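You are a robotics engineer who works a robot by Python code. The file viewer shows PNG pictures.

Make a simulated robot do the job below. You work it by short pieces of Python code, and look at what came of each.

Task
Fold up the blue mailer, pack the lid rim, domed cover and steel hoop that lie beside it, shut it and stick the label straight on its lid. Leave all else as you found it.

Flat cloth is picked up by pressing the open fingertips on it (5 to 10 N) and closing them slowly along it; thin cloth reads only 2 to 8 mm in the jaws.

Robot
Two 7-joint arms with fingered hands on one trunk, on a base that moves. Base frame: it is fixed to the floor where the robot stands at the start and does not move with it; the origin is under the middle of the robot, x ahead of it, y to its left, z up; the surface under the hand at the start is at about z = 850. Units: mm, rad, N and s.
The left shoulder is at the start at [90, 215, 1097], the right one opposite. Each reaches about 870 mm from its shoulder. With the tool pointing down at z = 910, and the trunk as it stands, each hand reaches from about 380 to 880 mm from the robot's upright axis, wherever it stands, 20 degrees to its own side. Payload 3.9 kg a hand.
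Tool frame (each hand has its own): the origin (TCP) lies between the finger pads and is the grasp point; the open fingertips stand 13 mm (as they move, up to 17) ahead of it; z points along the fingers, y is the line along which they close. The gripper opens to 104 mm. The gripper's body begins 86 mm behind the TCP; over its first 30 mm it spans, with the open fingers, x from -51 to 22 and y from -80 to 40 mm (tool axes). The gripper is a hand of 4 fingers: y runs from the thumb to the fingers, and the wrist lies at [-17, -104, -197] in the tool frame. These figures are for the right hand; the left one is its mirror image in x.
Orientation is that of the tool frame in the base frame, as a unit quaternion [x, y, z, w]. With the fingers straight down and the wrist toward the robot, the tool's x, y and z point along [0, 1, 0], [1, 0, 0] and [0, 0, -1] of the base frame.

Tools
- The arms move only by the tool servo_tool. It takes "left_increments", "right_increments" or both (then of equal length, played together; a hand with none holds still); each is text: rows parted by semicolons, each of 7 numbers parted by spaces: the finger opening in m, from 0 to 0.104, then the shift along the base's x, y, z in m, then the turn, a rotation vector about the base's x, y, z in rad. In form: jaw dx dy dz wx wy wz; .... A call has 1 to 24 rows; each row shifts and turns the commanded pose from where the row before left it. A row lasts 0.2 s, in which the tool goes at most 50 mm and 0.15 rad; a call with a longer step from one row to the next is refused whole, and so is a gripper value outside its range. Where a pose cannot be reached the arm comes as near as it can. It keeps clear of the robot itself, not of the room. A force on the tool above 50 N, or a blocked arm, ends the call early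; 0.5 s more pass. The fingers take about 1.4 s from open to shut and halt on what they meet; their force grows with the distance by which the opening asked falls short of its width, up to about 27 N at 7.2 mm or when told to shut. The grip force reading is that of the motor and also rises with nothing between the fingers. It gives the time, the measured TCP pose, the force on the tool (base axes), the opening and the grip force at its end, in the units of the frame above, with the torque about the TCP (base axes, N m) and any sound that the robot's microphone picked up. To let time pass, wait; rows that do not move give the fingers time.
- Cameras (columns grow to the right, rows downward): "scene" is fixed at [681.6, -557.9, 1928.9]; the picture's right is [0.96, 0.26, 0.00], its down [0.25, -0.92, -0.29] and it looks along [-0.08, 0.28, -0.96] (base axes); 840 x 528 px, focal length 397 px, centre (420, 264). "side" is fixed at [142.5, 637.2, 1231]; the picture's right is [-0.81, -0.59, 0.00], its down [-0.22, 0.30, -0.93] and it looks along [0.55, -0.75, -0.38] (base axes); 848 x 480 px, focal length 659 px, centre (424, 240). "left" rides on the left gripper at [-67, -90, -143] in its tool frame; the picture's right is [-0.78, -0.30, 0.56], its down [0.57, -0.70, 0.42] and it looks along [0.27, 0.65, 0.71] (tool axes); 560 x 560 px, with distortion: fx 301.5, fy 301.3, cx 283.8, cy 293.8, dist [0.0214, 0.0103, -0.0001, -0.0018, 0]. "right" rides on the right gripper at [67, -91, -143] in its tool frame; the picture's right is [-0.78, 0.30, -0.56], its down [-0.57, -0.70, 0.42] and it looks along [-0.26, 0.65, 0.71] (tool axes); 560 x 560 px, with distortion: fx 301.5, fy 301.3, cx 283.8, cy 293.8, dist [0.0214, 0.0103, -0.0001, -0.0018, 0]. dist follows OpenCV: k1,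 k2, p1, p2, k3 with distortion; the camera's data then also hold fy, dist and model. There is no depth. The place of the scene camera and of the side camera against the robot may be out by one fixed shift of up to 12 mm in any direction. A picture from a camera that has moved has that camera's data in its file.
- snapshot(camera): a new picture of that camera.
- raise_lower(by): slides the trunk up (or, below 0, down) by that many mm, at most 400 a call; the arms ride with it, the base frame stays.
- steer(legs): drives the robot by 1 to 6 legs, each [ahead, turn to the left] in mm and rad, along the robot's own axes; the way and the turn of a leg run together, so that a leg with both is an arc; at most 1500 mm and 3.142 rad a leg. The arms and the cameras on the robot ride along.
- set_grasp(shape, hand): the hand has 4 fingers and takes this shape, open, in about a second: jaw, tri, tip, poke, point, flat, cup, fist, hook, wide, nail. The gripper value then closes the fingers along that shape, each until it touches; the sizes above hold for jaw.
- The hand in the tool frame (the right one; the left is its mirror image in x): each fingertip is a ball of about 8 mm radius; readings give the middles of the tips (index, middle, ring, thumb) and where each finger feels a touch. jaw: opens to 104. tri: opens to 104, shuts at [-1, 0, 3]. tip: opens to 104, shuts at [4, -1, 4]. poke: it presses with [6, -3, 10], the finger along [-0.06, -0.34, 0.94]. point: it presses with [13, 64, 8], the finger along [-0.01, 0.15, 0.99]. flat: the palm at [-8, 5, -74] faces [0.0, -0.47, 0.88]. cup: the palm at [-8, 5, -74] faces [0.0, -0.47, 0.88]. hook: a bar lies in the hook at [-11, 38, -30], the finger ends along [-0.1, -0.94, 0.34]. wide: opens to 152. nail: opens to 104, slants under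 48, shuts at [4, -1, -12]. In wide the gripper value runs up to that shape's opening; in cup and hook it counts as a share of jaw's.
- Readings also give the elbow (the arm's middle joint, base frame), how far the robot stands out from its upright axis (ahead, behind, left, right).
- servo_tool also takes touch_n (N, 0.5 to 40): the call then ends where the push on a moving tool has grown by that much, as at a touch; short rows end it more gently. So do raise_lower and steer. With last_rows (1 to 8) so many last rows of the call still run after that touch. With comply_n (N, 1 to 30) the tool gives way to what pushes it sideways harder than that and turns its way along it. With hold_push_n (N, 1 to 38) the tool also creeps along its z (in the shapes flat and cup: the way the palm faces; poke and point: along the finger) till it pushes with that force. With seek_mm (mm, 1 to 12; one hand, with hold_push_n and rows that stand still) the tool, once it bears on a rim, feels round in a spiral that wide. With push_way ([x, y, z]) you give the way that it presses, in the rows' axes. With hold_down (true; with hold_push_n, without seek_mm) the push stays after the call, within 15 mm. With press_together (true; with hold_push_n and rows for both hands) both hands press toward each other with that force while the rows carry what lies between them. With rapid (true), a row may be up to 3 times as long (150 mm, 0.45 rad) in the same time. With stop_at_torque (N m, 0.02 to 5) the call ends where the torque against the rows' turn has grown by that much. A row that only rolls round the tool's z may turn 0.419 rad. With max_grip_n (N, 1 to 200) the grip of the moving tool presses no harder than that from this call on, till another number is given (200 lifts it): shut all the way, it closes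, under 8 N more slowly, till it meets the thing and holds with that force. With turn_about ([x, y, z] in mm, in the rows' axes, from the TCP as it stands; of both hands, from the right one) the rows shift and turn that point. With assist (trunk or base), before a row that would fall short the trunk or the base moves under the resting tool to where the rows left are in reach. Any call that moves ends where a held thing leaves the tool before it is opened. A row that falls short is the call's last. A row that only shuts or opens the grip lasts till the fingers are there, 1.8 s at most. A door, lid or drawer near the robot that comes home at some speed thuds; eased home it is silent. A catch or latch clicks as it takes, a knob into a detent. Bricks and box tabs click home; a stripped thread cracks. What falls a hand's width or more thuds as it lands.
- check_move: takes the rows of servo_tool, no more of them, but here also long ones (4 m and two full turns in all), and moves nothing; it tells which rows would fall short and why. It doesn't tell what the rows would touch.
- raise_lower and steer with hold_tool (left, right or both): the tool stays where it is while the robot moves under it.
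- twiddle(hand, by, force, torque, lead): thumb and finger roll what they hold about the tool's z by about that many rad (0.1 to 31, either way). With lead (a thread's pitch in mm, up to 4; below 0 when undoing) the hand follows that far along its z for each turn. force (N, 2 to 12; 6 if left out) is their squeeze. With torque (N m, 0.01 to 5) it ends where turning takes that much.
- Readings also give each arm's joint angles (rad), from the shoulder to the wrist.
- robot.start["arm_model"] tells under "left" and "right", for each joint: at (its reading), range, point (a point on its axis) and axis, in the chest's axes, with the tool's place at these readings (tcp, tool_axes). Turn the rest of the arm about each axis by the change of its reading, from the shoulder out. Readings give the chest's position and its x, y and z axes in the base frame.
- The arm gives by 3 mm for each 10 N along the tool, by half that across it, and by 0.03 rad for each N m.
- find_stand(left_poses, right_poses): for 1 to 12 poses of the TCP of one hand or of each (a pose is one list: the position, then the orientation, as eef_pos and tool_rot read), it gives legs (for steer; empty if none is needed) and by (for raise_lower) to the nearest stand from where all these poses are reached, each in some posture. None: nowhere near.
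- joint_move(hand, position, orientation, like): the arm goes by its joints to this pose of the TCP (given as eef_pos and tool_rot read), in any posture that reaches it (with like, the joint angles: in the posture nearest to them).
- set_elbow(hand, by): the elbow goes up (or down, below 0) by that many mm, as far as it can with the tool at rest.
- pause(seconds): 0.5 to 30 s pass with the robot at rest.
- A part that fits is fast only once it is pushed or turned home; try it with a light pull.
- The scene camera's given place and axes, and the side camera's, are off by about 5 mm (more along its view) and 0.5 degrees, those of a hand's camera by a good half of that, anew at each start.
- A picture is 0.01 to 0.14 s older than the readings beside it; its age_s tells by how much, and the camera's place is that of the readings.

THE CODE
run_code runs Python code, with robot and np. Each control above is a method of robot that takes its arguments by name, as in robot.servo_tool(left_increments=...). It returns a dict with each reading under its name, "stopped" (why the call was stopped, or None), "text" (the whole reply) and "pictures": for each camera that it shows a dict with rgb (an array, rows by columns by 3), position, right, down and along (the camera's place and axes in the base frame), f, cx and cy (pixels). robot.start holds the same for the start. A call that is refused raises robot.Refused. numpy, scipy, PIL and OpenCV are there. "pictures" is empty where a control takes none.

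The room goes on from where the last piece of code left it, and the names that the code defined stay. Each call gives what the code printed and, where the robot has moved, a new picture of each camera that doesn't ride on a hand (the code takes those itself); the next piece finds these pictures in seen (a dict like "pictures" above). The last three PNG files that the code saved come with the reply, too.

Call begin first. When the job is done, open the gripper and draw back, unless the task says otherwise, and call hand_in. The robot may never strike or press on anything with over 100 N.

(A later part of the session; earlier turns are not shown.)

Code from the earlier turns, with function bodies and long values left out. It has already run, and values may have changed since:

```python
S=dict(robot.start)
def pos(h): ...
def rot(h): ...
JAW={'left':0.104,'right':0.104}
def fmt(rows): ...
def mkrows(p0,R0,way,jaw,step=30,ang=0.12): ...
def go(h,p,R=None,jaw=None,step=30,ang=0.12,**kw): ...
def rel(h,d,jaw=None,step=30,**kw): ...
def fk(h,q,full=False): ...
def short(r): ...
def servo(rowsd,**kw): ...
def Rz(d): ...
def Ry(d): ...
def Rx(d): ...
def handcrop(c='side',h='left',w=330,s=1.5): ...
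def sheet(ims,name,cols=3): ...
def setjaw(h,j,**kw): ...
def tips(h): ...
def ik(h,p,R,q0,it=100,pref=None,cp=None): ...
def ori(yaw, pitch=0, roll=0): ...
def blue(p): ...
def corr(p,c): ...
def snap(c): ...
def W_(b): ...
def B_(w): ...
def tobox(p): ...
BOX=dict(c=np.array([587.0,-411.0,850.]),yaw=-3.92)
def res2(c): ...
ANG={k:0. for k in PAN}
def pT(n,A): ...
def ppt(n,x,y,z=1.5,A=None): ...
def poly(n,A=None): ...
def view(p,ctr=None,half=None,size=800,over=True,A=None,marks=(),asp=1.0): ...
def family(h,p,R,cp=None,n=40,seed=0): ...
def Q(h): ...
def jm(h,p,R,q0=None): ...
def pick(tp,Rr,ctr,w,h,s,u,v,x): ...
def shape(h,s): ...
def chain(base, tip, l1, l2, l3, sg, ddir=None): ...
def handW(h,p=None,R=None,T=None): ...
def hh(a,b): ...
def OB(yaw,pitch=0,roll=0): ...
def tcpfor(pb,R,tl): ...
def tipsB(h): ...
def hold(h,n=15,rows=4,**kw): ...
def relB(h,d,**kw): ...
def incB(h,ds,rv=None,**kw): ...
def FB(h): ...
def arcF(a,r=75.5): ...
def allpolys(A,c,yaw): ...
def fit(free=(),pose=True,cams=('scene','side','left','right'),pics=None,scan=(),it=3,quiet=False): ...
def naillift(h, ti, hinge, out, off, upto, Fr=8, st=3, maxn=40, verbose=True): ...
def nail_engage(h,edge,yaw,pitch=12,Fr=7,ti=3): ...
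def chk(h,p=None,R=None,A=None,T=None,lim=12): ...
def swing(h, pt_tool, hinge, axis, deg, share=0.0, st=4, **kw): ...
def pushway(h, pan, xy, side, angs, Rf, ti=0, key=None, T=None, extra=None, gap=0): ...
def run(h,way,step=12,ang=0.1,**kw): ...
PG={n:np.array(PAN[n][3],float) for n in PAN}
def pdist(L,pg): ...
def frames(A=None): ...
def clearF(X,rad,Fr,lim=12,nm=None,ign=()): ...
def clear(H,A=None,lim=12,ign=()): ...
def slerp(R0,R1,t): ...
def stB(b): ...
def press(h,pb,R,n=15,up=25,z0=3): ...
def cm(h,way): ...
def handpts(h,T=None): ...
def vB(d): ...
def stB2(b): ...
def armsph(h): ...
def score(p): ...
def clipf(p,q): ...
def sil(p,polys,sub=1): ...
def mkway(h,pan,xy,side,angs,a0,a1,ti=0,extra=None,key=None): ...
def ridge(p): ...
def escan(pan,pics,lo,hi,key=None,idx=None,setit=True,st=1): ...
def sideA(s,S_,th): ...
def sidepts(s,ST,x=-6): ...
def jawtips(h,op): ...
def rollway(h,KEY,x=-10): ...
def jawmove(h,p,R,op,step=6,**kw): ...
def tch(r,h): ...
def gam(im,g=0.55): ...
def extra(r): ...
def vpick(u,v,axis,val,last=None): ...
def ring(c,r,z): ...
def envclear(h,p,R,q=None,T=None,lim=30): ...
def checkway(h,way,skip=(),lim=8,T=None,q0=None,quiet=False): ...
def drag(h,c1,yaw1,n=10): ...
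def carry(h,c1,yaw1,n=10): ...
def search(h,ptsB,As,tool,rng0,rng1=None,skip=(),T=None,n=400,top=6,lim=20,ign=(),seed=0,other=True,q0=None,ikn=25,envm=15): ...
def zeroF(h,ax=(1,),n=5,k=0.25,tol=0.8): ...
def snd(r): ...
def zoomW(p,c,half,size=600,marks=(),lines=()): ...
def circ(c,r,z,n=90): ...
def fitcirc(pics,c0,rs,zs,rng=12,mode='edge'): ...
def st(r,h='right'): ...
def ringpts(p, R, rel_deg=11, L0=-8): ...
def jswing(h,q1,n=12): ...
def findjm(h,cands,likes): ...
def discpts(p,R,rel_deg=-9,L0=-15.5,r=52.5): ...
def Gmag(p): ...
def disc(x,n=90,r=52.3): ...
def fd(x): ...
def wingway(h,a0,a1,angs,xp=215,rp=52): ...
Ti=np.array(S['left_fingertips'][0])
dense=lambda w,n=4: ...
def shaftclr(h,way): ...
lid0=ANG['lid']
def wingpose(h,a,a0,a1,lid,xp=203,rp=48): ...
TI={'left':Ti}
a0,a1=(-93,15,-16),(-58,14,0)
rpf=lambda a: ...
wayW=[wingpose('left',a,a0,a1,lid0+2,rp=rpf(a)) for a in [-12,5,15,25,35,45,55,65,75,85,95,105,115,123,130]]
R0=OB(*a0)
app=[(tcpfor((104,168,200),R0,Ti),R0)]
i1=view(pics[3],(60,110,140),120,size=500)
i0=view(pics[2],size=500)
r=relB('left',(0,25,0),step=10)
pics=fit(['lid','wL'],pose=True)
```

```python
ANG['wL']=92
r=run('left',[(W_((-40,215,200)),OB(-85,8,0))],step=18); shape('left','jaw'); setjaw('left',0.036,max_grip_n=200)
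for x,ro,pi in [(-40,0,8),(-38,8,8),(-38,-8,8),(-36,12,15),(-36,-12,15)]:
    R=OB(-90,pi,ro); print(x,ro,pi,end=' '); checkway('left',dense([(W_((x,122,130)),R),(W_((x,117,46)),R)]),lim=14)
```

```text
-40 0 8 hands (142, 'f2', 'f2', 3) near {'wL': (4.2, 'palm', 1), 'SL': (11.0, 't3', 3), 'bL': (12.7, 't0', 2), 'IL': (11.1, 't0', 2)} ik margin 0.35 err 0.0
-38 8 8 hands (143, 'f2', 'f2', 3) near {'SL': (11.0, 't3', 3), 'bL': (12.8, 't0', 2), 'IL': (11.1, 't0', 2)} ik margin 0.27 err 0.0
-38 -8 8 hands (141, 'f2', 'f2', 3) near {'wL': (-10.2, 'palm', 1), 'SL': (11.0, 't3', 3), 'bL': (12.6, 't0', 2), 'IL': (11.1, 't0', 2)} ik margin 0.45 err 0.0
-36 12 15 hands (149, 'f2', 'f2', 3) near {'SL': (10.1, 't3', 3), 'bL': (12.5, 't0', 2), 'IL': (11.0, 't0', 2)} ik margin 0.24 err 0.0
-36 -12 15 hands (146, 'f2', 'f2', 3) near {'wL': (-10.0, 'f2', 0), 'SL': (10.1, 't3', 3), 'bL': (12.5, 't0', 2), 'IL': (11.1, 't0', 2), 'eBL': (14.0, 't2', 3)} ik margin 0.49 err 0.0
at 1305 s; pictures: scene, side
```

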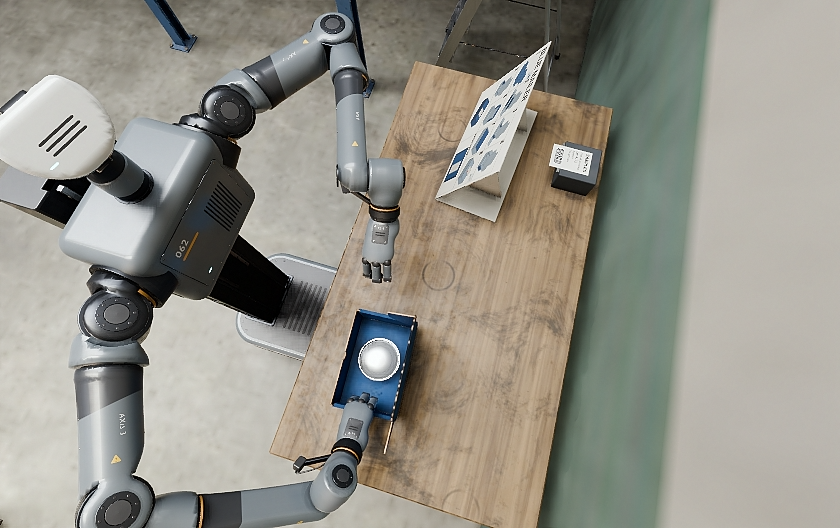

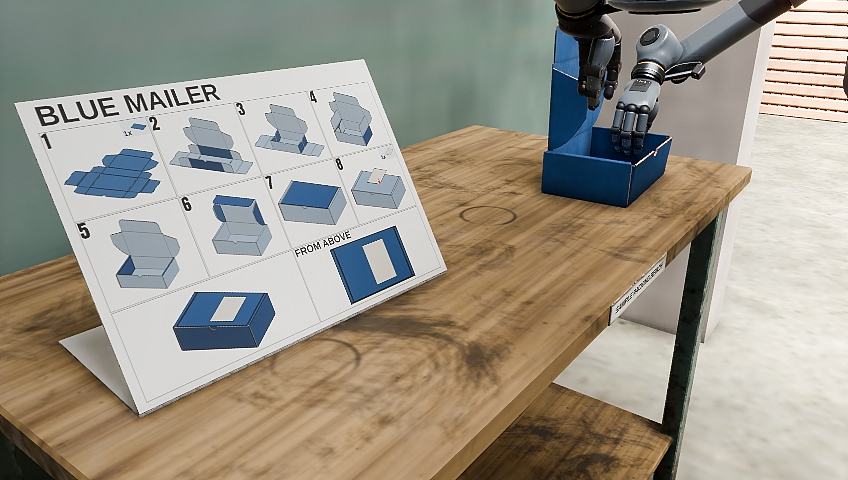

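```python
R=OB(-90,8,13); w2=[(W_((-58,135,135)),R),(W_((-50,119,110)),R),(W_((-43,117,46)),R)]
checkway('left',dense([(pos('left'),rot('left'))]+w2),lim=20); checkway('left',[(w2[-1][0],R,{'lid':16})],lim=20); cm('left',w2)
r=run('left',w2,step=14); r=servo({'left':[[0.0,0,0,0,0,0,0]]*6},max_grip_n=22); st(r,'left')
r=rel('right',(0,0,7),step=2); r=setjaw('right',0.04); r=rel('right',(0,0,70),step=14); r=go('right',W_((-35,-215,175)),OB(85,10,0),step=18); st(r)
pics=fit([],pose=True)
r=carry('left',(575,-440),-8.0,n=14)
r=hold('left',28,rows=8,push_way=[0,0,-1]); st(r,'left')
shape('right','point'); TI['right']=np.array(S['right_fingertips'][0]); print(TI,Q('right'),S['right_elbow'])
pics=fit(['lid','wL','wR'],pose=True)
sheet([view(pics[0],(0,0,60),200,size=600),view(pics[1],(0,0,100),200,size=600),view(pics[2],size=600),view(pics[3],size=600)],'a.png',2)
```

```text
hands (145, 'f2', 'f2', 11) near {'F': (11.4, 'f0', 11), 'eFL': (15.2, 't3', 11), 'SL': (11.0, 't3', 11), 'bL': (13.9, 'th', 10), 'IL': (12.1, 't0', 10)} ik margin 0.14 err 0.0
hands (145, 'f2', 'f2', 0) near {'F': (11.4, 'f0', 0), 'eFL': (15.2, 't3', 0), 'SL': (11.0, 't3', 0), 'bL': (14.4, 'th', 0), 'IL': (12.8, 't0', 0), 'wL': (16.5, 'palm', 0)} ik margin 0.37 err 0.0
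every row is in reach
left fingertips at the last pose, as now bent (base frame): [[513.0, -446.0, 893.0], [532.0, -446.0, 898.0], [552.0, -445.0, 906.0], [520.0, -395.0, 889.0]]
None [ 518.5 -422.1  895.6] w 6.0 gf 21.5 [ 1.3 -0.4  0.1] [[-7.6, 4.3, 3.5], [11.1, 4.0, 3.0], [30.0, 4.4, -0.9], [0.3, -4.3, 3.8]] []
None [ 543.7 -752.2 1023.2] w 38.0 gf 0.1 [0.4 0.8 0. ] None []
box [ 569.6 -538.9] 2.49 {}
  > left_touch: [[-8.4, 3.8, 2.9], [11.1, 4.2, 2.2], [30.5, 3.7, -0.7], [-0.5, -5.5, 3.4]]
  > stops so far: 1
l p [550.4, -315.2, 895.3] F [0.3, -1.5, 1.4] T [0.02, 0.0, 0.0] w 6.0 gf 22.4
None [ 549.1 -317.3  893.2] w 6.6 gf 22.7 [-2.9  4.7 26.8] [[-7.6, 5.1, 3.4], [10.9, 3.6, 2.6], [29.9, 4.4, -0.8], [0.9, -4.9, 2.3]] []
{'left': array([-12.7,  62.4,  -1.1]), 'right': array([13.3, 64.2, -0.5])} [ 1.101  1.691 -1.557  1.482 -0.422  1.285  1.206] [227.1, -878.2, 1302.6]
box [ 579. -441.] -4.69 {'lid': 5, 'wL': 91, 'wR': 14}
at 1326 s; pictures: scene, side, a.png
```

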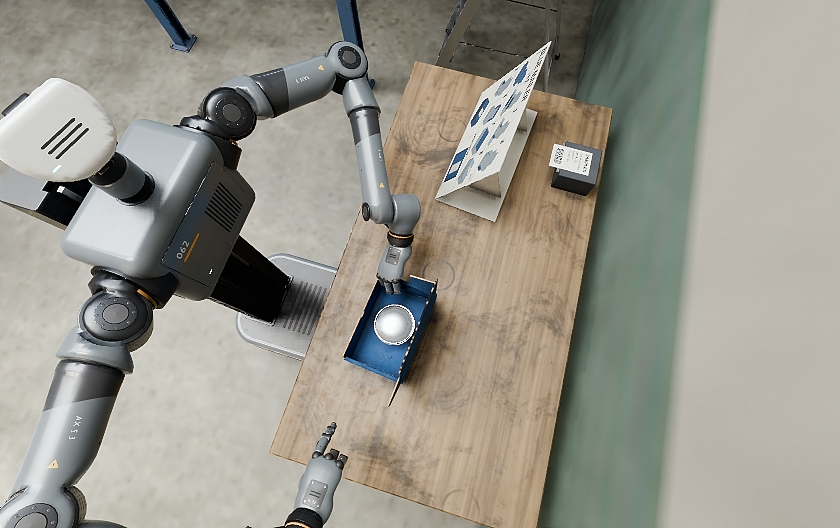

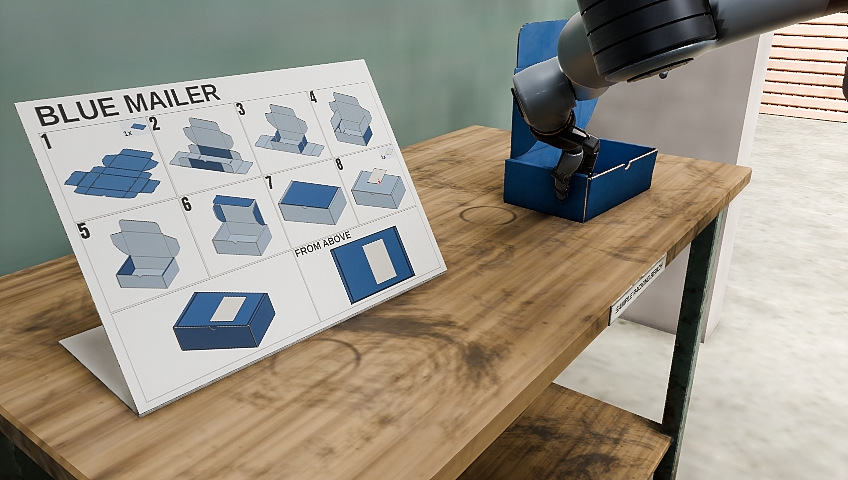

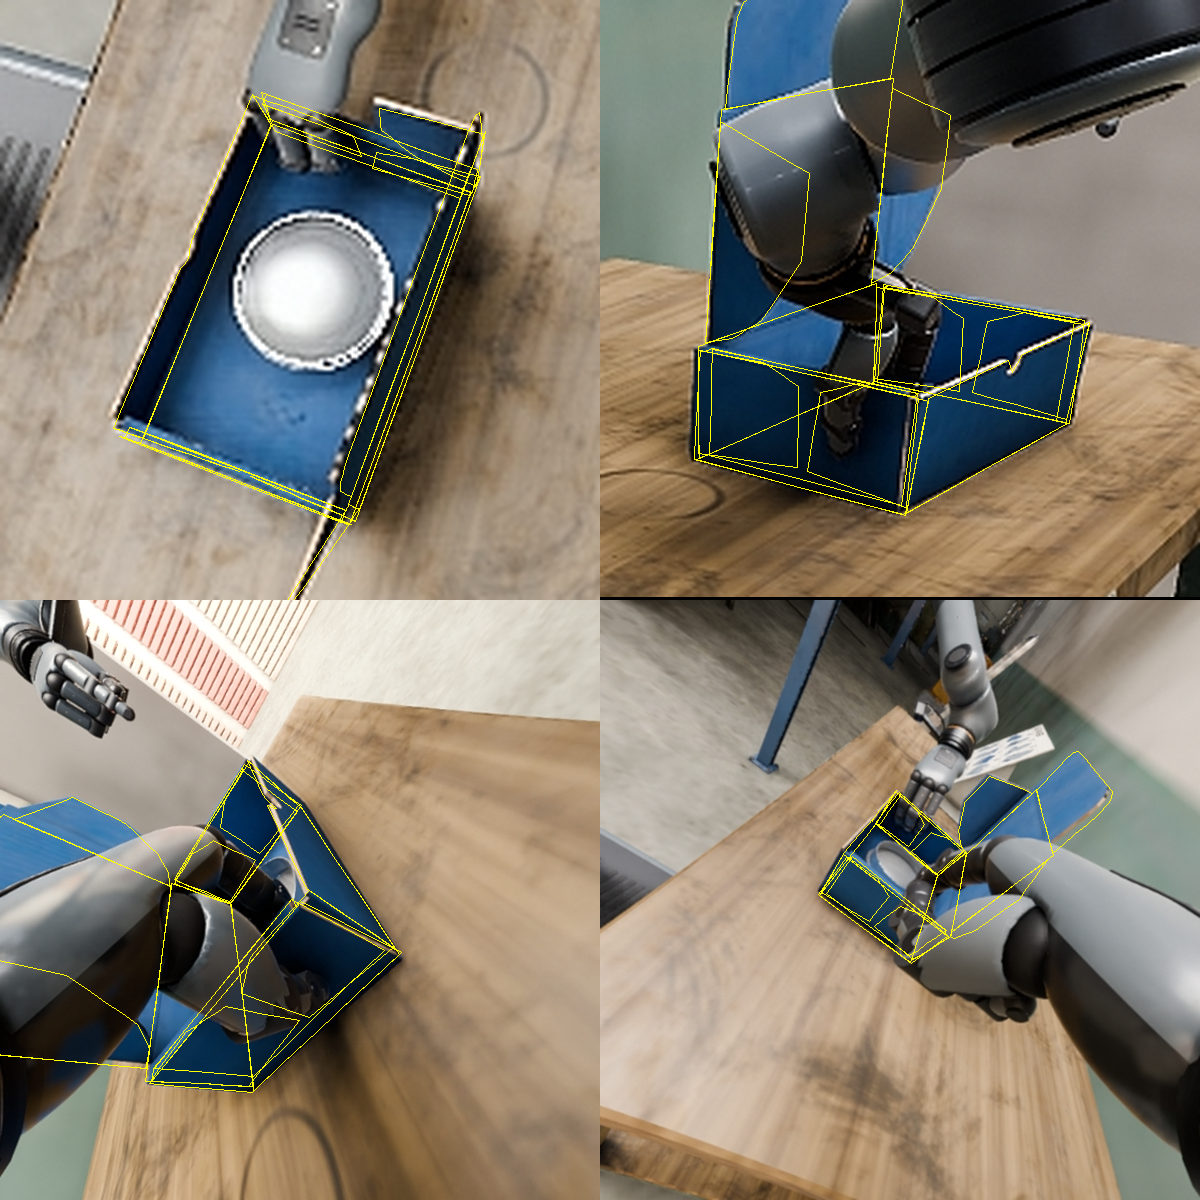

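```python
ANG['wR']=6; ANG['wL']=92; lid0=ANG['lid']
b0,b1=(93,15,16),(58,14,0); Tr=TI['right']
wayV=[wingpose('right',a,b0,b1,lid0+3,rp=rpf(a)) for a in [-14,5,15,25,35,45,55,65,75,85,95,105,115,123,130]]
R0=OB(*b0); app=[(tcpfor((30,-215,160),OB(88,12,8),Tr),OB(88,12,8)),(tcpfor((100,-205,135),R0,Tr),R0)]
checkway('right',dense([(pos('right'),rot('right'))]+app+wayV[:1]),lim=20); checkway('right',wayV,skip=('t0','f0'),lim=15)
rows=mkrows(pos('right'),rot('right'),[w[:2] for w in app+wayV],JAW['right'],step=4000,ang=3); t=robot.check_move(right_increments=fmt(rows[:24]))['text']; print(t)
if 'every row' in t:
    r=run('right',app+wayV[:1],step=14)
    for w in wayV[1:7]:
        r=run('right',[w],step=4); print(w[2],FB('right'),tipsB('right')[0],tch(r,'right'))
        if short(r): break
    ANG['wR']=48; ANG['lid']=12
pics=fit(['lid','wR'],pose=True)
sheet([view(pics[0],(60,-110,140),120,size=500),view(pics[2],(60,-110,140),120,size=500),view(pics[3],size=500)],'a.png',3)
```

```text
hands (256, 'f2', 't0', 11) near {'wR': (13.1, 't0', 11)} ik margin 0.00 err 65.1
hands (171, 'f2', 't0', 14) near {} ik margin 0.33 err 0.0
right hand would fall short: row 2 (row 2: the arm is stretched; short by 7.0 mm and 0.017 rad; another posture of the arm reaches the last pose; with assist the robot looks for a place from which the rows are in reach)
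right fingertips at the last pose, as now bent (base frame): [[614.0, -531.0, 973.0], [586.0, -612.0, 1008.0], [600.0, -626.0, 1008.0], [587.0, -558.0, 990.0]]
box [ 579. -441.] -4.69 {'lid': 5, 'wR': 14}
at 1326 s; pictures: scene, side, a.png
```

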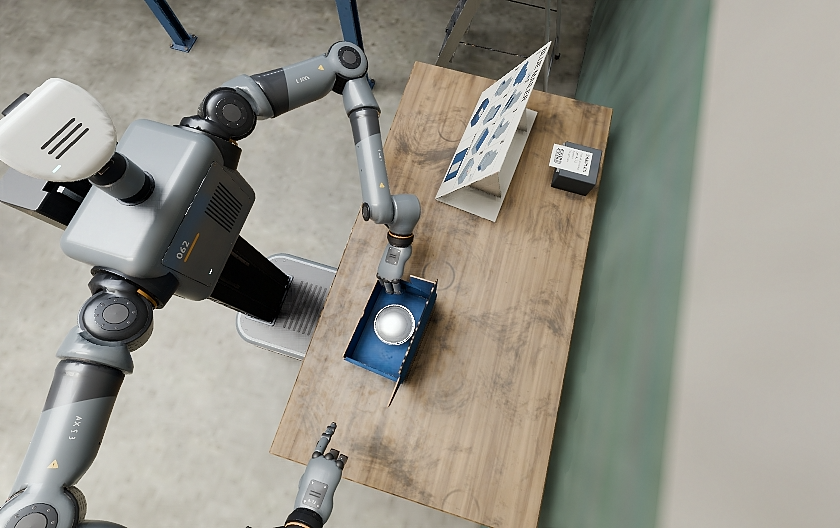

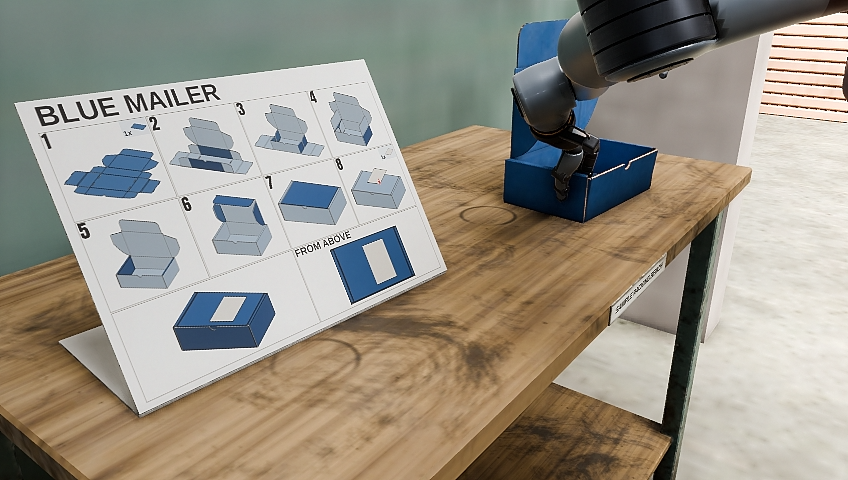

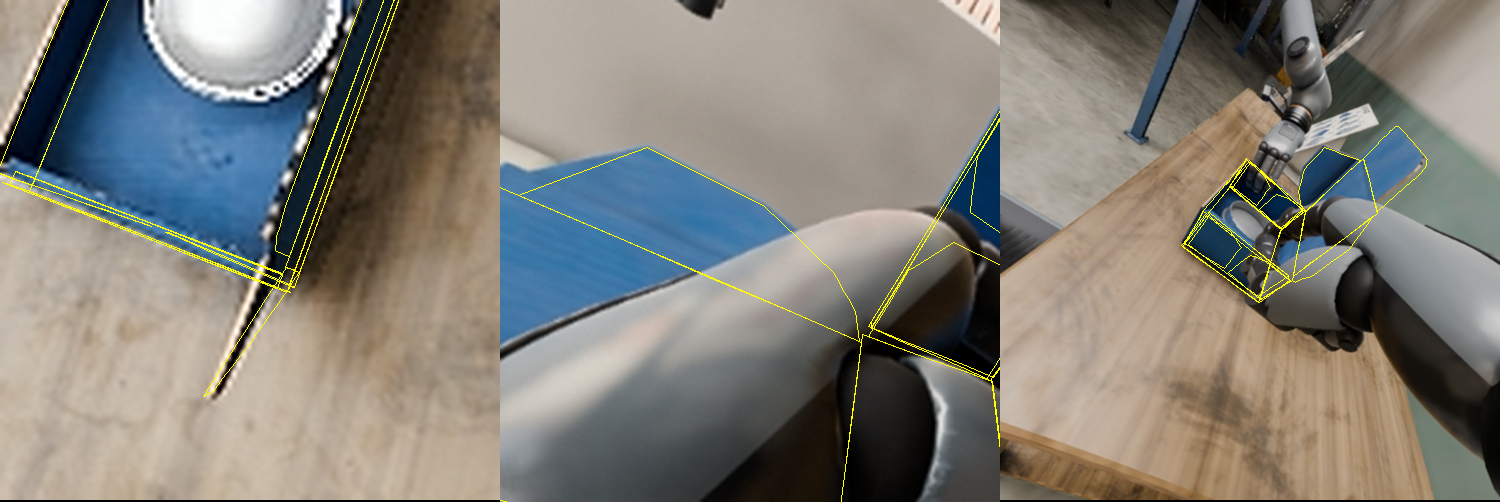

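```python
ANG['wR']=8
Ra=OB(86,12,6)
app=[(tcpfor((30,-212,160),Ra,Tr),Ra),(tcpfor((98,-198,135),Ra,Tr),Ra)]
checkway('right',dense([(pos('right'),rot('right'))]+app+wayV[:1]),lim=20)
rows=mkrows(pos('right'),rot('right'),[w[:2] for w in app+wayV],JAW['right'],step=4000,ang=3); t=robot.check_move(right_increments=fmt(rows[:24]))['text']; print(t)
if 'every row' in t:
    r=run('right',app+wayV[:1],step=14)
    for w in wayV[1:7]:
        r=run('right',[w],step=4); print(w[2],FB('right'),tipsB('right')[0],tch(r,'right'))
        if short(r): break
    ANG['wR']=48; ANG['lid']=12
pics=fit(['lid','wR'],pose=True)
sheet([view(pics[0],(60,-110,140),120,size=500),view(pics[2],(60,-110,140),120,size=500),view(pics[3],size=500)],'a.png',3)
```

```text
hands (256, 'f2', 't0', 11) near {'wR': (14.6, 't0', 11)} ik margin 0.33 err 0.0
every row is in reach
right fingertips at the last pose, as now bent (base frame): [[614.0, -531.0, 973.0], [586.0, -612.0, 1008.0], [600.0, -626.0, 1008.0], [587.0, -558.0, 990.0]]
{'wR': 5, 'lid': 7.520661157024794} [-0.4 -0.5 -0.6] [  86.8 -159.1  124.1] ['-', '-', '-', '-']
{'wR': 15, 'lid': 7.520661157024794} [ 0.1  0.  -0.2] [  77.  -160.2  125.9] ['x', '-', '-', '-']
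{'wR': 25, 'lid': 7.520661157024794} [ 0.9 -0.6 -0.1] [  66.6 -157.3  126.5] ['x', '-', '-', '-']
{'wR': 35, 'lid': 7.520661157024794} [ 2.  -0.9 -0.4] [  60.1 -152.4  125.4] ['x', '-', '-', '-']
{'wR': 45, 'lid': 7.520661157024794} [ 2.2 -2.1  0.9] [  56.  -147.6  126.9] ['x', '-', '-', '-']
{'wR': 55, 'lid': 7.520661157024794} [ 2.9 -2.9  1.4] [  50.7 -143.6  125.2] ['x', '-', '-', '-']
box [ 576.8 -441. ] -6.73 {'lid': 18, 'wR': 27}
at 1337 s; pictures: scene, side, a.png
```

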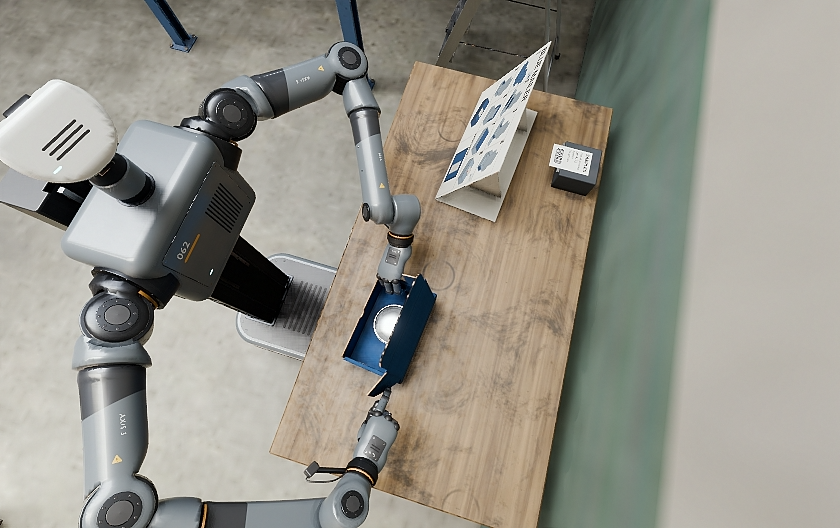

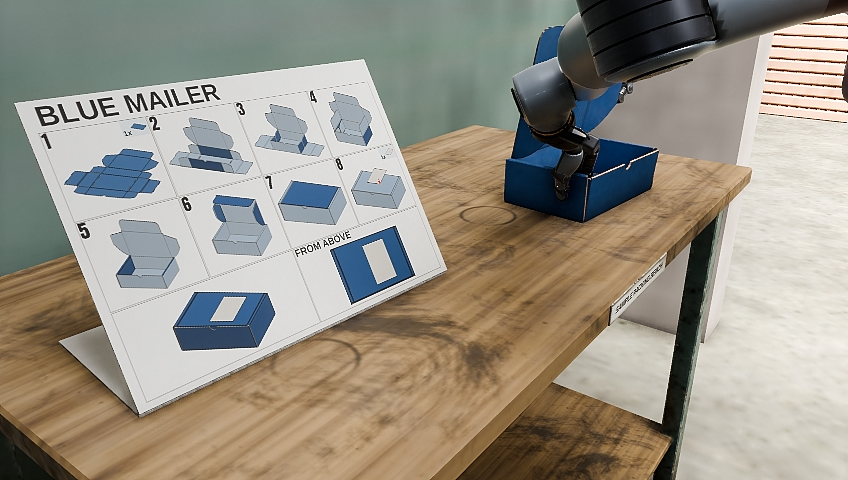

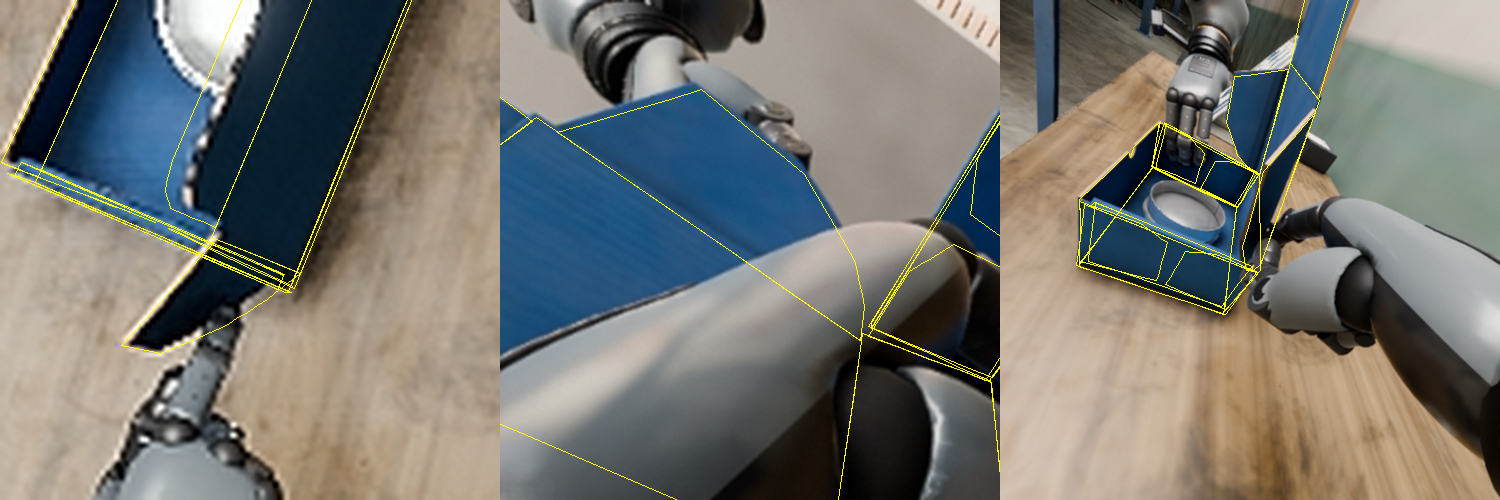

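```python
r=incB('right',[[4,-3,0]]*4); st(r)
pics=fit(['lid','wR'],pose=True); lid1=ANG['lid']; w1=ANG['wR']
rpf2=lambda a:np.interp(a,[15,50,90,135],[53,48,47,47])
wayV=[wingpose('right',a,b0,b1,np.interp(a,[15,35,90,130],[lid1,lid1+3,lid1+1,lid1-3]),xp=211,rp=rpf2(a)) for a in [w1-12,25,35,45,55,65,75,85,95,105,115,123,130]]
r=run('right',wayV[:1],step=6)
for w in wayV[1:6]:
    r=run('right',[w],step=4); print(w[2],FB('right'),tipsB('right')[0],tch(r,'right'),r.get('right_touch',[0])[0])
    if short(r): break
ANG['wR']=55; ANG['lid']=17
pics=fit(['lid','wR'],pose=True)
sheet([view(pics[0],(60,-110,140),120,size=500),view(pics[2],(60,-110,140),120,size=500),view(pics[3],size=500)],'a.png',3)
```

```text
None [ 622.6 -662.2  957.3] w 0.0 gf 0.2 [ 1.   1.3 -0.6] [[20.4, 64.2, 0.9], None, None, None] []
box [ 577.4 -441.2] -6.36 {'lid': 11, 'wR': 14}
{'wR': 25, 'lid': np.float64(12.260330578512397)} [ 1.4 -0.7  0.4] [  59.4 -161.7  131.3] ['x', '-', '-', '-'] [17.7, 69.0, 6.1]
{'wR': 35, 'lid': np.float64(13.760330578512397)} [ 2.5 -2.6 -0.5] [  51.  -159.3  132.9] ['x', '-', '-', '-'] [16.9, 66.8, 6.6]
{'wR': 45, 'lid': np.float64(13.396694214876034)} [ 1.8 -2.1 -0.2] [  44.5 -152.1  128.6] ['x', '-', '-', '-'] [17.9, 68.5, 5.8]
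{'wR': 55, 'lid': np.float64(13.03305785123967)} [ 0.7 -2.5  1.7] [  39.1 -147.7  126.6] ['x', '-', '-', '-'] [18.1, 69.4, 5.9]
{'wR': 65, 'lid': np.float64(12.669421487603305)} [ 1.1 -2.  -0.7] [  34.  -140.8  127.6] ['x', '-', '-', '-'] [18.4, 67.6, 6.1]
box [ 576.2 -442.5] -7.36 {'lid': 13, 'wR': 81}
at 1346 s; pictures: scene, side, a.png
```

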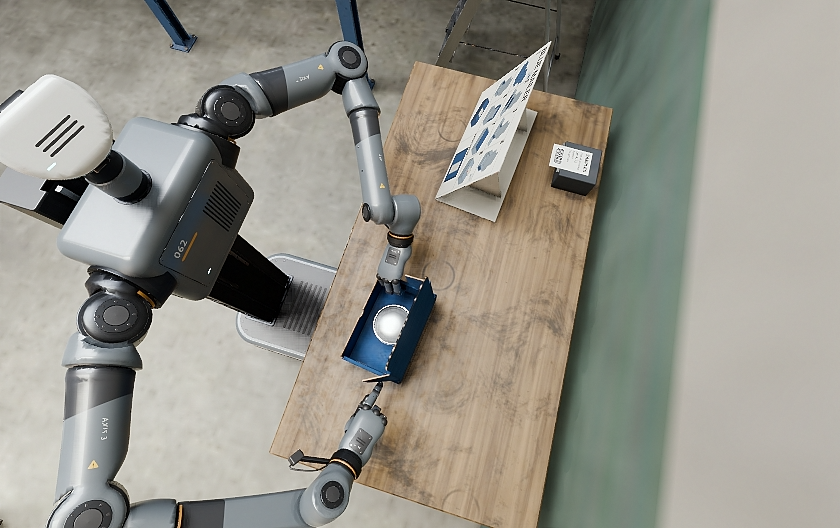

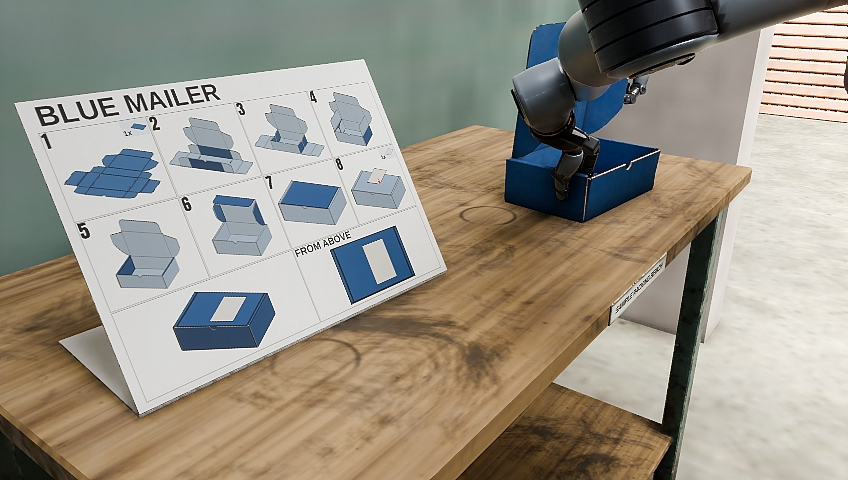

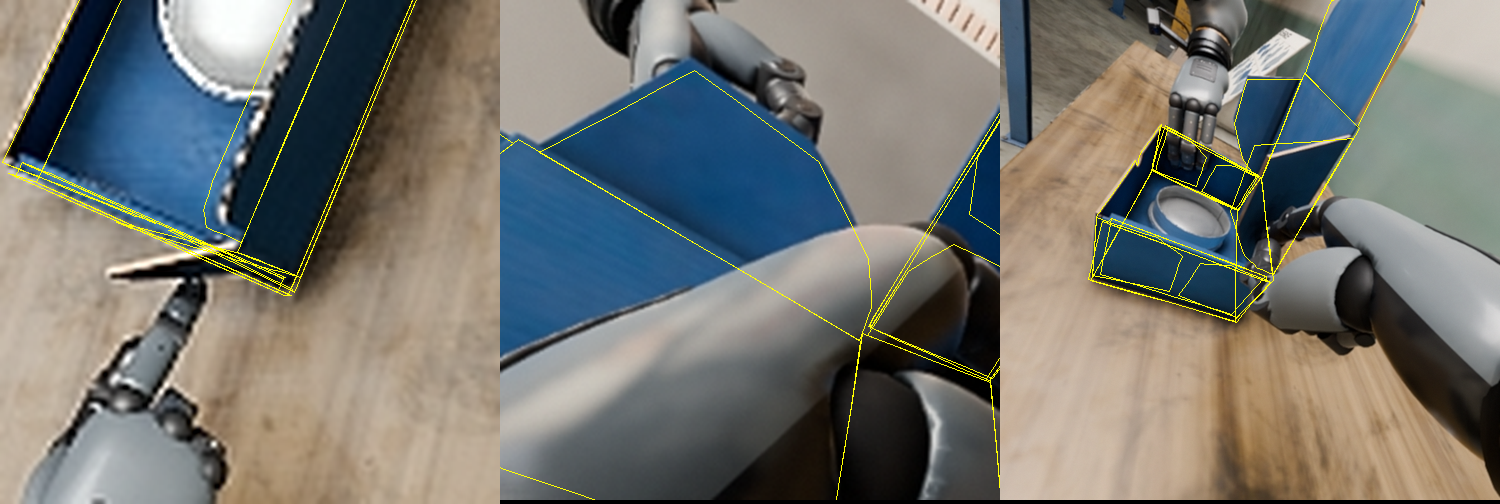

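```python
escan('wR',[pics[0],pics[3]],20,150,idx=[(3,4),(4,5)])
wayV=[wingpose('right',a,b0,b1,np.interp(a,[60,90,130],[13,12,8]),xp=211,rp=48) for a in [70,80,90,100,110,118,125,131]]
for w in wayV:
    r=run('right',[w],step=4); print(w[2],FB('right'),tipsB('right')[0],tch(r,'right'))
    if short(r): break
ANG['wR']=128; ANG['lid']=8
pics=fit(['lid'],pose=False); escan('wR',[pics[0],pics[2],pics[3]],90,160,idx=[(3,4),(4,5)])
i=[view(pics[0],(60,-110,140),120,size=500),view(pics[2],(60,-110,140),120,size=500),view(pics[3],size=500)]
r=run('right',wayV[5::-2],step=8); r=relB('right',(0,-25,0),step=10)
ANG['wR']=90
pics=fit(['lid'],pose=True); escan('wR',[pics[0],pics[2],pics[3]],60,120,idx=[(3,4),(4,5)]); escan('wL',[pics[0],pics[3]],60,120,idx=[(3,4),(4,5)],setit=False)
sheet(i+[view(pics[0],(60,-110,140),120,size=500),view(pics[2],(60,-110,140),120,size=500),view(pics[3],size=500)],'a.png',3)
```

```text
wR 63 [(150, 0.037), (63, 0.088)]
{'wR': 70, 'lid': np.float64(12.666666666666666)} [ 2.1 -1.4 -0.7] [  32.6 -132.2  128. ] ['x', '-', '-', '-']
{'wR': 80, 'lid': np.float64(12.333333333333334)} [ 1.7 -1.9 -0.1] [  26.8 -130.3  128.2] ['x', '-', '-', '-']
{'wR': 90, 'lid': np.float64(12.0)} [ 0.3 -2.2  0.5] [  25.7 -119.2  126.7] ['x', '-', '-', '-']
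{'wR': 100, 'lid': np.float64(11.0)} [ 0.  -1.6  1. ] [  27.5 -113.3  128.6] ['x', '-', '-', '-']
{'wR': 110, 'lid': np.float64(10.0)} [-0.3 -1.8  0.5] [  25.9 -103.5  130.3] ['x', '-', '-', '-']
{'wR': 118, 'lid': np.float64(9.2)} [-1.5 -2.4  1. ] [ 27.3 -98.7 129.5] ['x', '-', '-', '-']
{'wR': 125, 'lid': np.float64(8.5)} [-1.5 -2.3  0.2] [ 33.7 -90.8 130.6] ['x', '-', '-', '-']
{'wR': 131, 'lid': np.float64(8.0)} [-1.3 -2.  -0.6] [ 35.6 -87.7 129.2] ['x', '-', '-', '-']
box [ 576.2 -442.5] -7.36 {'lid': 4}
wR 130 [(130, 0.106), (125, 0.031), (116, 0.023)]
box [ 576.6 -442.5] -7.21 {'lid': 6}
wR 91 [(91, 0.094), (68, 0.008), (87, 0.04)]
wL 98 [(98, 0.011), (81, 0.012)]
at 1357 s; pictures: scene, side, a.png
```

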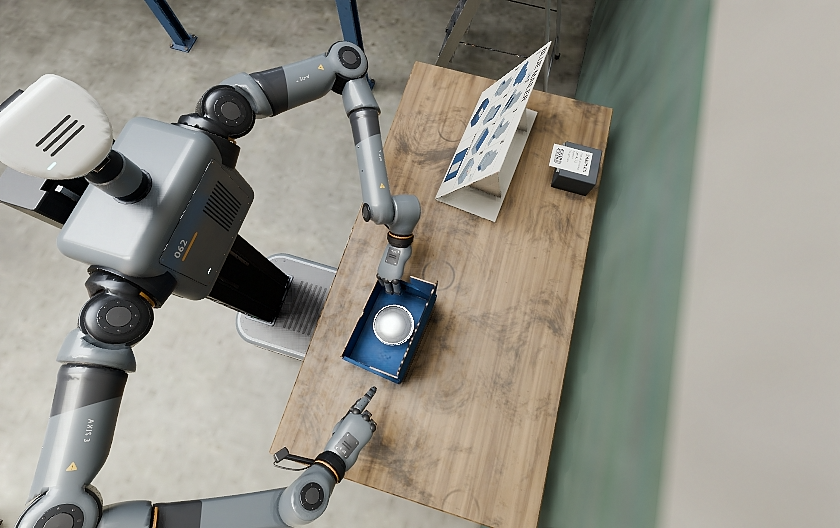

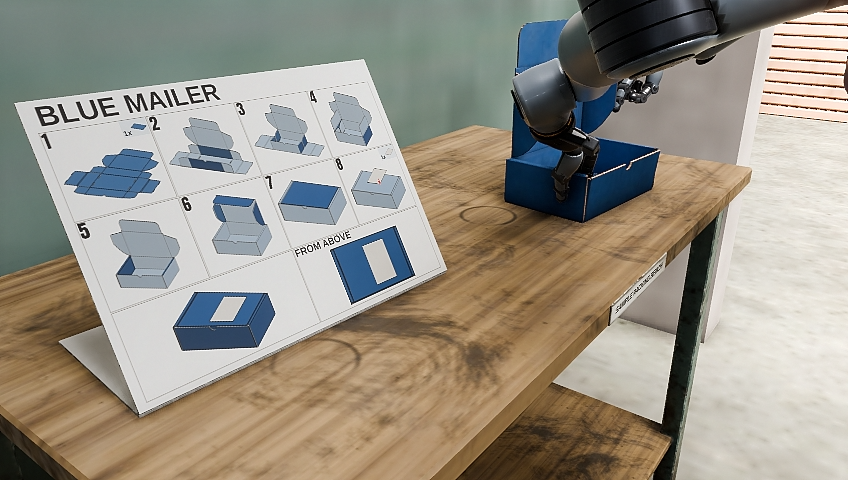

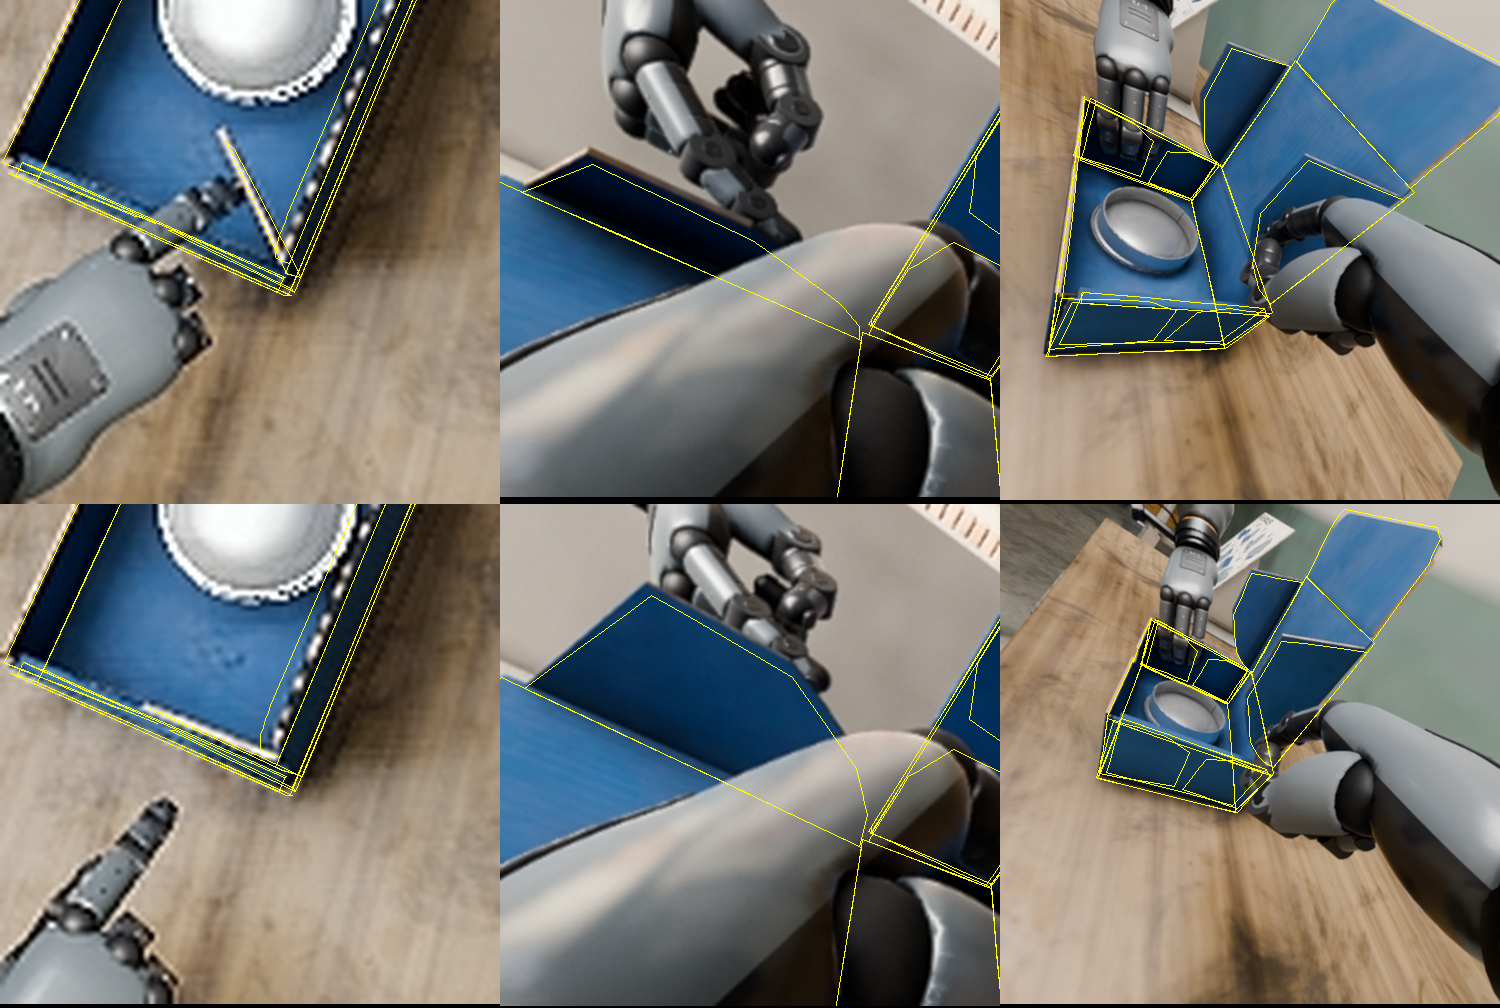

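```python
ANG['wL']=92; ANG['wR']=91; ANG['tuck']=1
r=run('right',[(pos('right')+Rz(BOX['yaw']).apply([-10,-35,60]),OB(80,8,0))],step=15)
r=rel('left',(0,0,7),step=2); r=setjaw('left',0.036,max_grip_n=200); r=run('left',[(W_((-52,119,110)),rot('left')),(W_((-75,130,160)),OB(-75,15,8))],step=14)
r=setjaw('left',0.004); Tj=np.array(S['left_fingertips']); print(Tj,Q('left'),S['left_elbow'])
pics=fit(['lid'],pose=True)
Af={'tuck':92}
for s_ in (112,120):
    pb=ppt('lid',153+s_,15,3+10); print(s_,pb.round())
    res=search('left',[pb,pb],[Af,{'tuck':45}],Tj[1],[(-55,-10),(35,80),(-35,35)],None,skip=('t0','t1','t2','t3'),n=700,lim=15,other=None,ign=('lid',))
```

```text
[[ -8.1   9.6   4.1]
 [ 11.1   9.8   3.8]
 [ 30.   10.6   0.8]
 [  0.  -11.4   2.8]] [ 0.826  1.494 -1.045  2.407  1.728 -0.48  -0.588] [277.8, 109.0, 1259.7]
box [ 576.6 -442.1] -7.21 {'lid': 6}
112 [ 66.  15. 189.]
  clr -7.2 ik 0.5 [-22.  76.  21.] [-22.  76.  21.]
  clr -7.2 ik 0.56 [-22.  79.  26.] [-22.  79.  26.]
  clr -8.0 ik 0.67 [-29.  78.  34.] [-29.  78.  34.]
  clr -7.4 ik 0.46 [-19.  78.  21.] [-19.  78.  21.]
  clr -7.6 ik 0.46 [-21.  75.  21.] [-21.  75.  21.]
  clr -7.9 ik 0.45 [-16.  79.  32.] [-16.  79.  32.]
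  feasible 10 10
120 [ 65.  15. 197.]
  clr -7.5 ik 0.55 [-28.  61.  11.] [-28.  61.  11.]
  clr -7.8 ik 0.51 [-19.  51. -20.] [-19.  51. -20.]
  clr -7.8 ik 0.5 [-25.  54. -21.] [-25.  54. -21.]
  clr -7.9 ik 0.5 [-34.  59. -17.] [-34.  59. -17.]
  clr -8.0 ik 0.53 [-29.  62.   5.] [-29.  62.   5.]
  clr -7.5 ik 0.47 [-17.  52. -19.] [-17.  52. -19.]
  feasible 10 10
at 1366 s; pictures: scene, side
```

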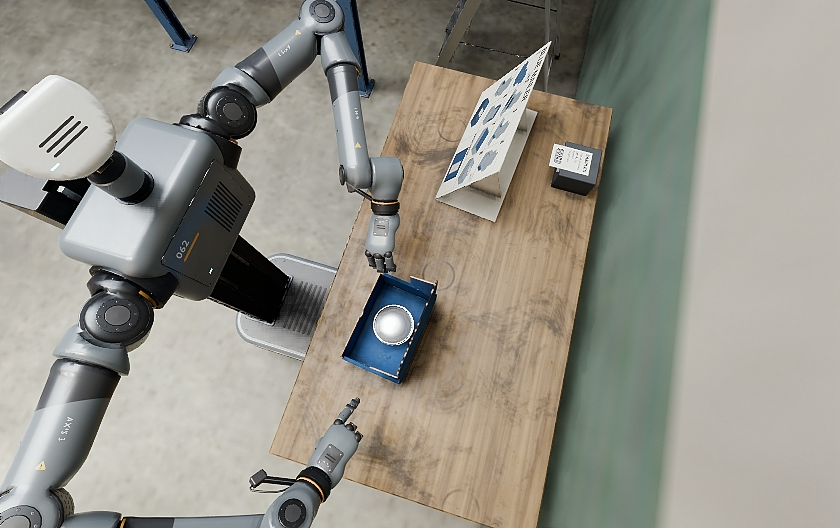

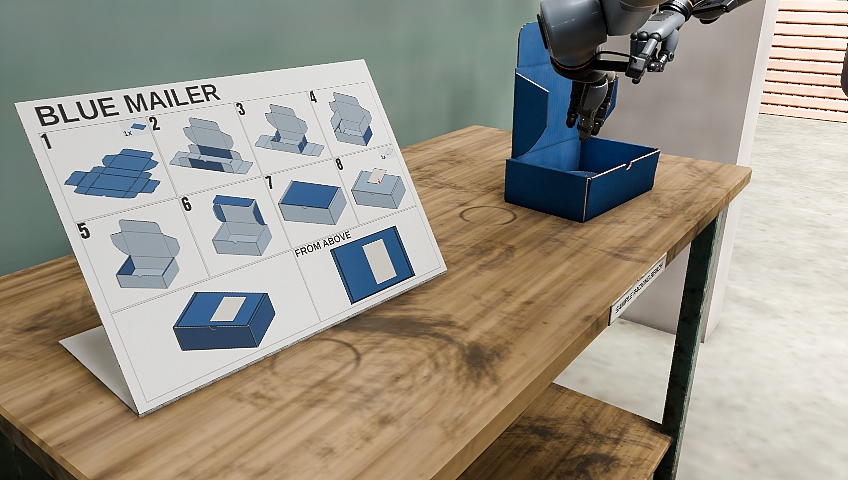

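```python
shape('left','point'); Tp=np.array(S['left_fingertips']); print(Tp); TI['left']=Tp[0]
for s_ in (112,122):
    pb=ppt('lid',153+s_,10,3+9); print(s_,pb.round())
    res=search('left',[pb,pb],[{'tuck':90},{'tuck':45}],Tp[0],[(-60,-10),(35,85),(-60,40)],None,skip=('t0',),n=900,lim=15,other=None,ign=('lid',))
```

```text
[[-13.   65.6  -1.4]
 [ 10.5  -8.1 -50.7]
 [ 30.   -9.9 -58.8]
 [-21.   32.  -25.9]]
112 [ 67.  10. 189.]
  clr 15 ik 0.48 [-28.  69. -56.] [-28.  69. -56.]
  clr 15 ik 0.44 [-26.  65. -59.] [-26.  65. -59.]
  clr 12.4 ik 0.39 [-30.  59. -59.] [-30.  59. -59.]
  clr 14.5 ik 0.21 [-24.  61. -47.] [-24.  61. -47.]
  clr 10.7 ik 0.38 [-29.  57. -59.] [-29.  57. -59.]
  clr 13.2 ik 0.23 [-11.  68.  25.] [-11.  68.  25.]
  feasible 258 17
122 [ 66.  10. 199.]
  clr 13.3 ik 0.54 [-24.  75. -57.] [-24.  75. -57.]
  clr 12.1 ik 0.5 [-30.  74. -52.] [-30.  74. -52.]
  clr 11.1 ik 0.48 [-35.  72. -50.] [-35.  72. -50.]
  clr 11.3 ik 0.46 [-36.  71. -53.] [-36.  71. -53.]
  clr 11.2 ik 0.44 [-36.  70. -56.] [-36.  70. -56.]
  clr 10.6 ik 0.45 [-28.  69. -56.] [-28.  69. -56.]
  feasible 222 17
at 1368 s; pictures: scene, side
```

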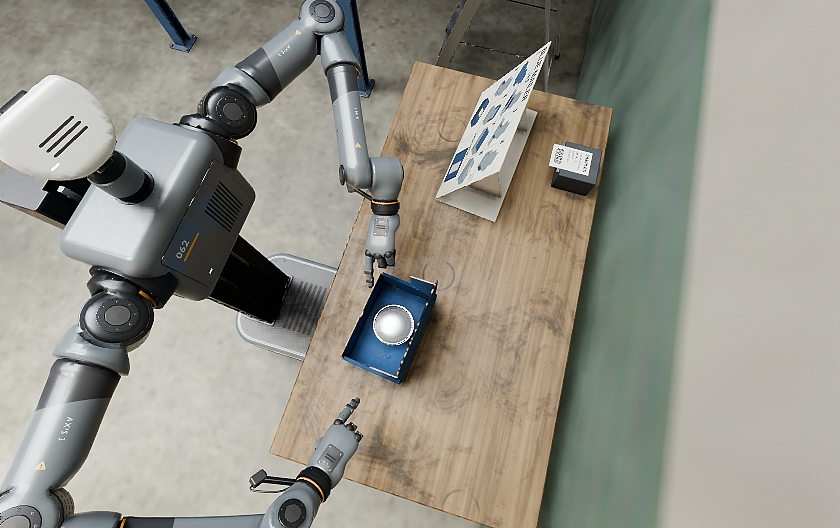

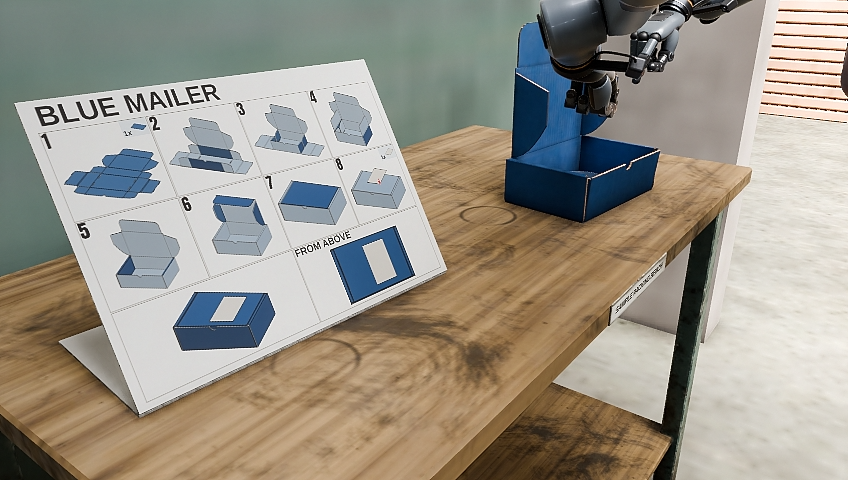

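```python
Rs=OB(-26,74,-54); pb=ppt('lid',153+122,10,3+9); Tl=TI['left']
R1_=slerp(rot('left'),Rs,0.5)
wayS=[(tcpfor((-70,70,215),R1_,Tl),R1_),(tcpfor((-30,20,205),Rs,Tl),Rs),(tcpfor(pb+[-18,0,0],Rs,Tl),Rs),(tcpfor(pb,Rs,Tl),Rs)]
checkway('left',dense([(pos('left'),rot('left'))]+wayS),lim=20,skip=('t0',)); cm('left',wayS)
HL=handW('left',*wayS[-1])
tang=[-12,10,30,50,70,90]
As=[{'tuck':max(a,0)} for a in tang]; ptsB=[ppt('tuck',303+56,-25,-7.5,{'tuck':a}) for a in tang]; print(np.round(ptsB))
res=search('right',ptsB,As,TI['right'],[(50,100),(-15,30),(-10,35)],[(40,90),(-10,30),(-20,20)],skip=('t0','f0'),n=500,lim=20,other=HL)
```

```text
hands (165, 't0', 'th', 11) near {'F': (15.3, 'wrist', 15), 'lid': (11.3, 'f0', 15)} ik margin 0.03 err 0.0
every row is in reach
left fingertips at the last pose, as now bent (base frame): [[643.0, -440.0, 1050.0], [569.0, -430.0, 997.0], [569.0, -417.0, 982.0], [601.0, -443.0, 1042.0]]
[[ 94. -25. 281.]
 [ 73. -25. 284.]
 [ 53. -25. 280.]
 [ 37. -25. 269.]
 [ 25. -25. 253.]
 [ 19. -25. 234.]]
  clr 16.7 ik 0.48 [ 82. -12.  18.] [87. -4.  9.]
  clr 16.1 ik 0.41 [ 85. -12.  20.] [ 74.  -2. -15.]
  clr 16.9 ik 0.36 [ 84. -12.  23.] [84.  1. -5.]
  clr 17.3 ik 0.32 [ 92. -10.  21.] [66. -3. 19.]
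  clr 15.8 ik 0.39 [ 93. -14.  14.] [60. 11. -5.]
  clr 18.4 ik 0.22 [89. -9. 28.] [73. -8. 12.]
  feasible 423 16
at 1368 s; pictures: scene, side
```

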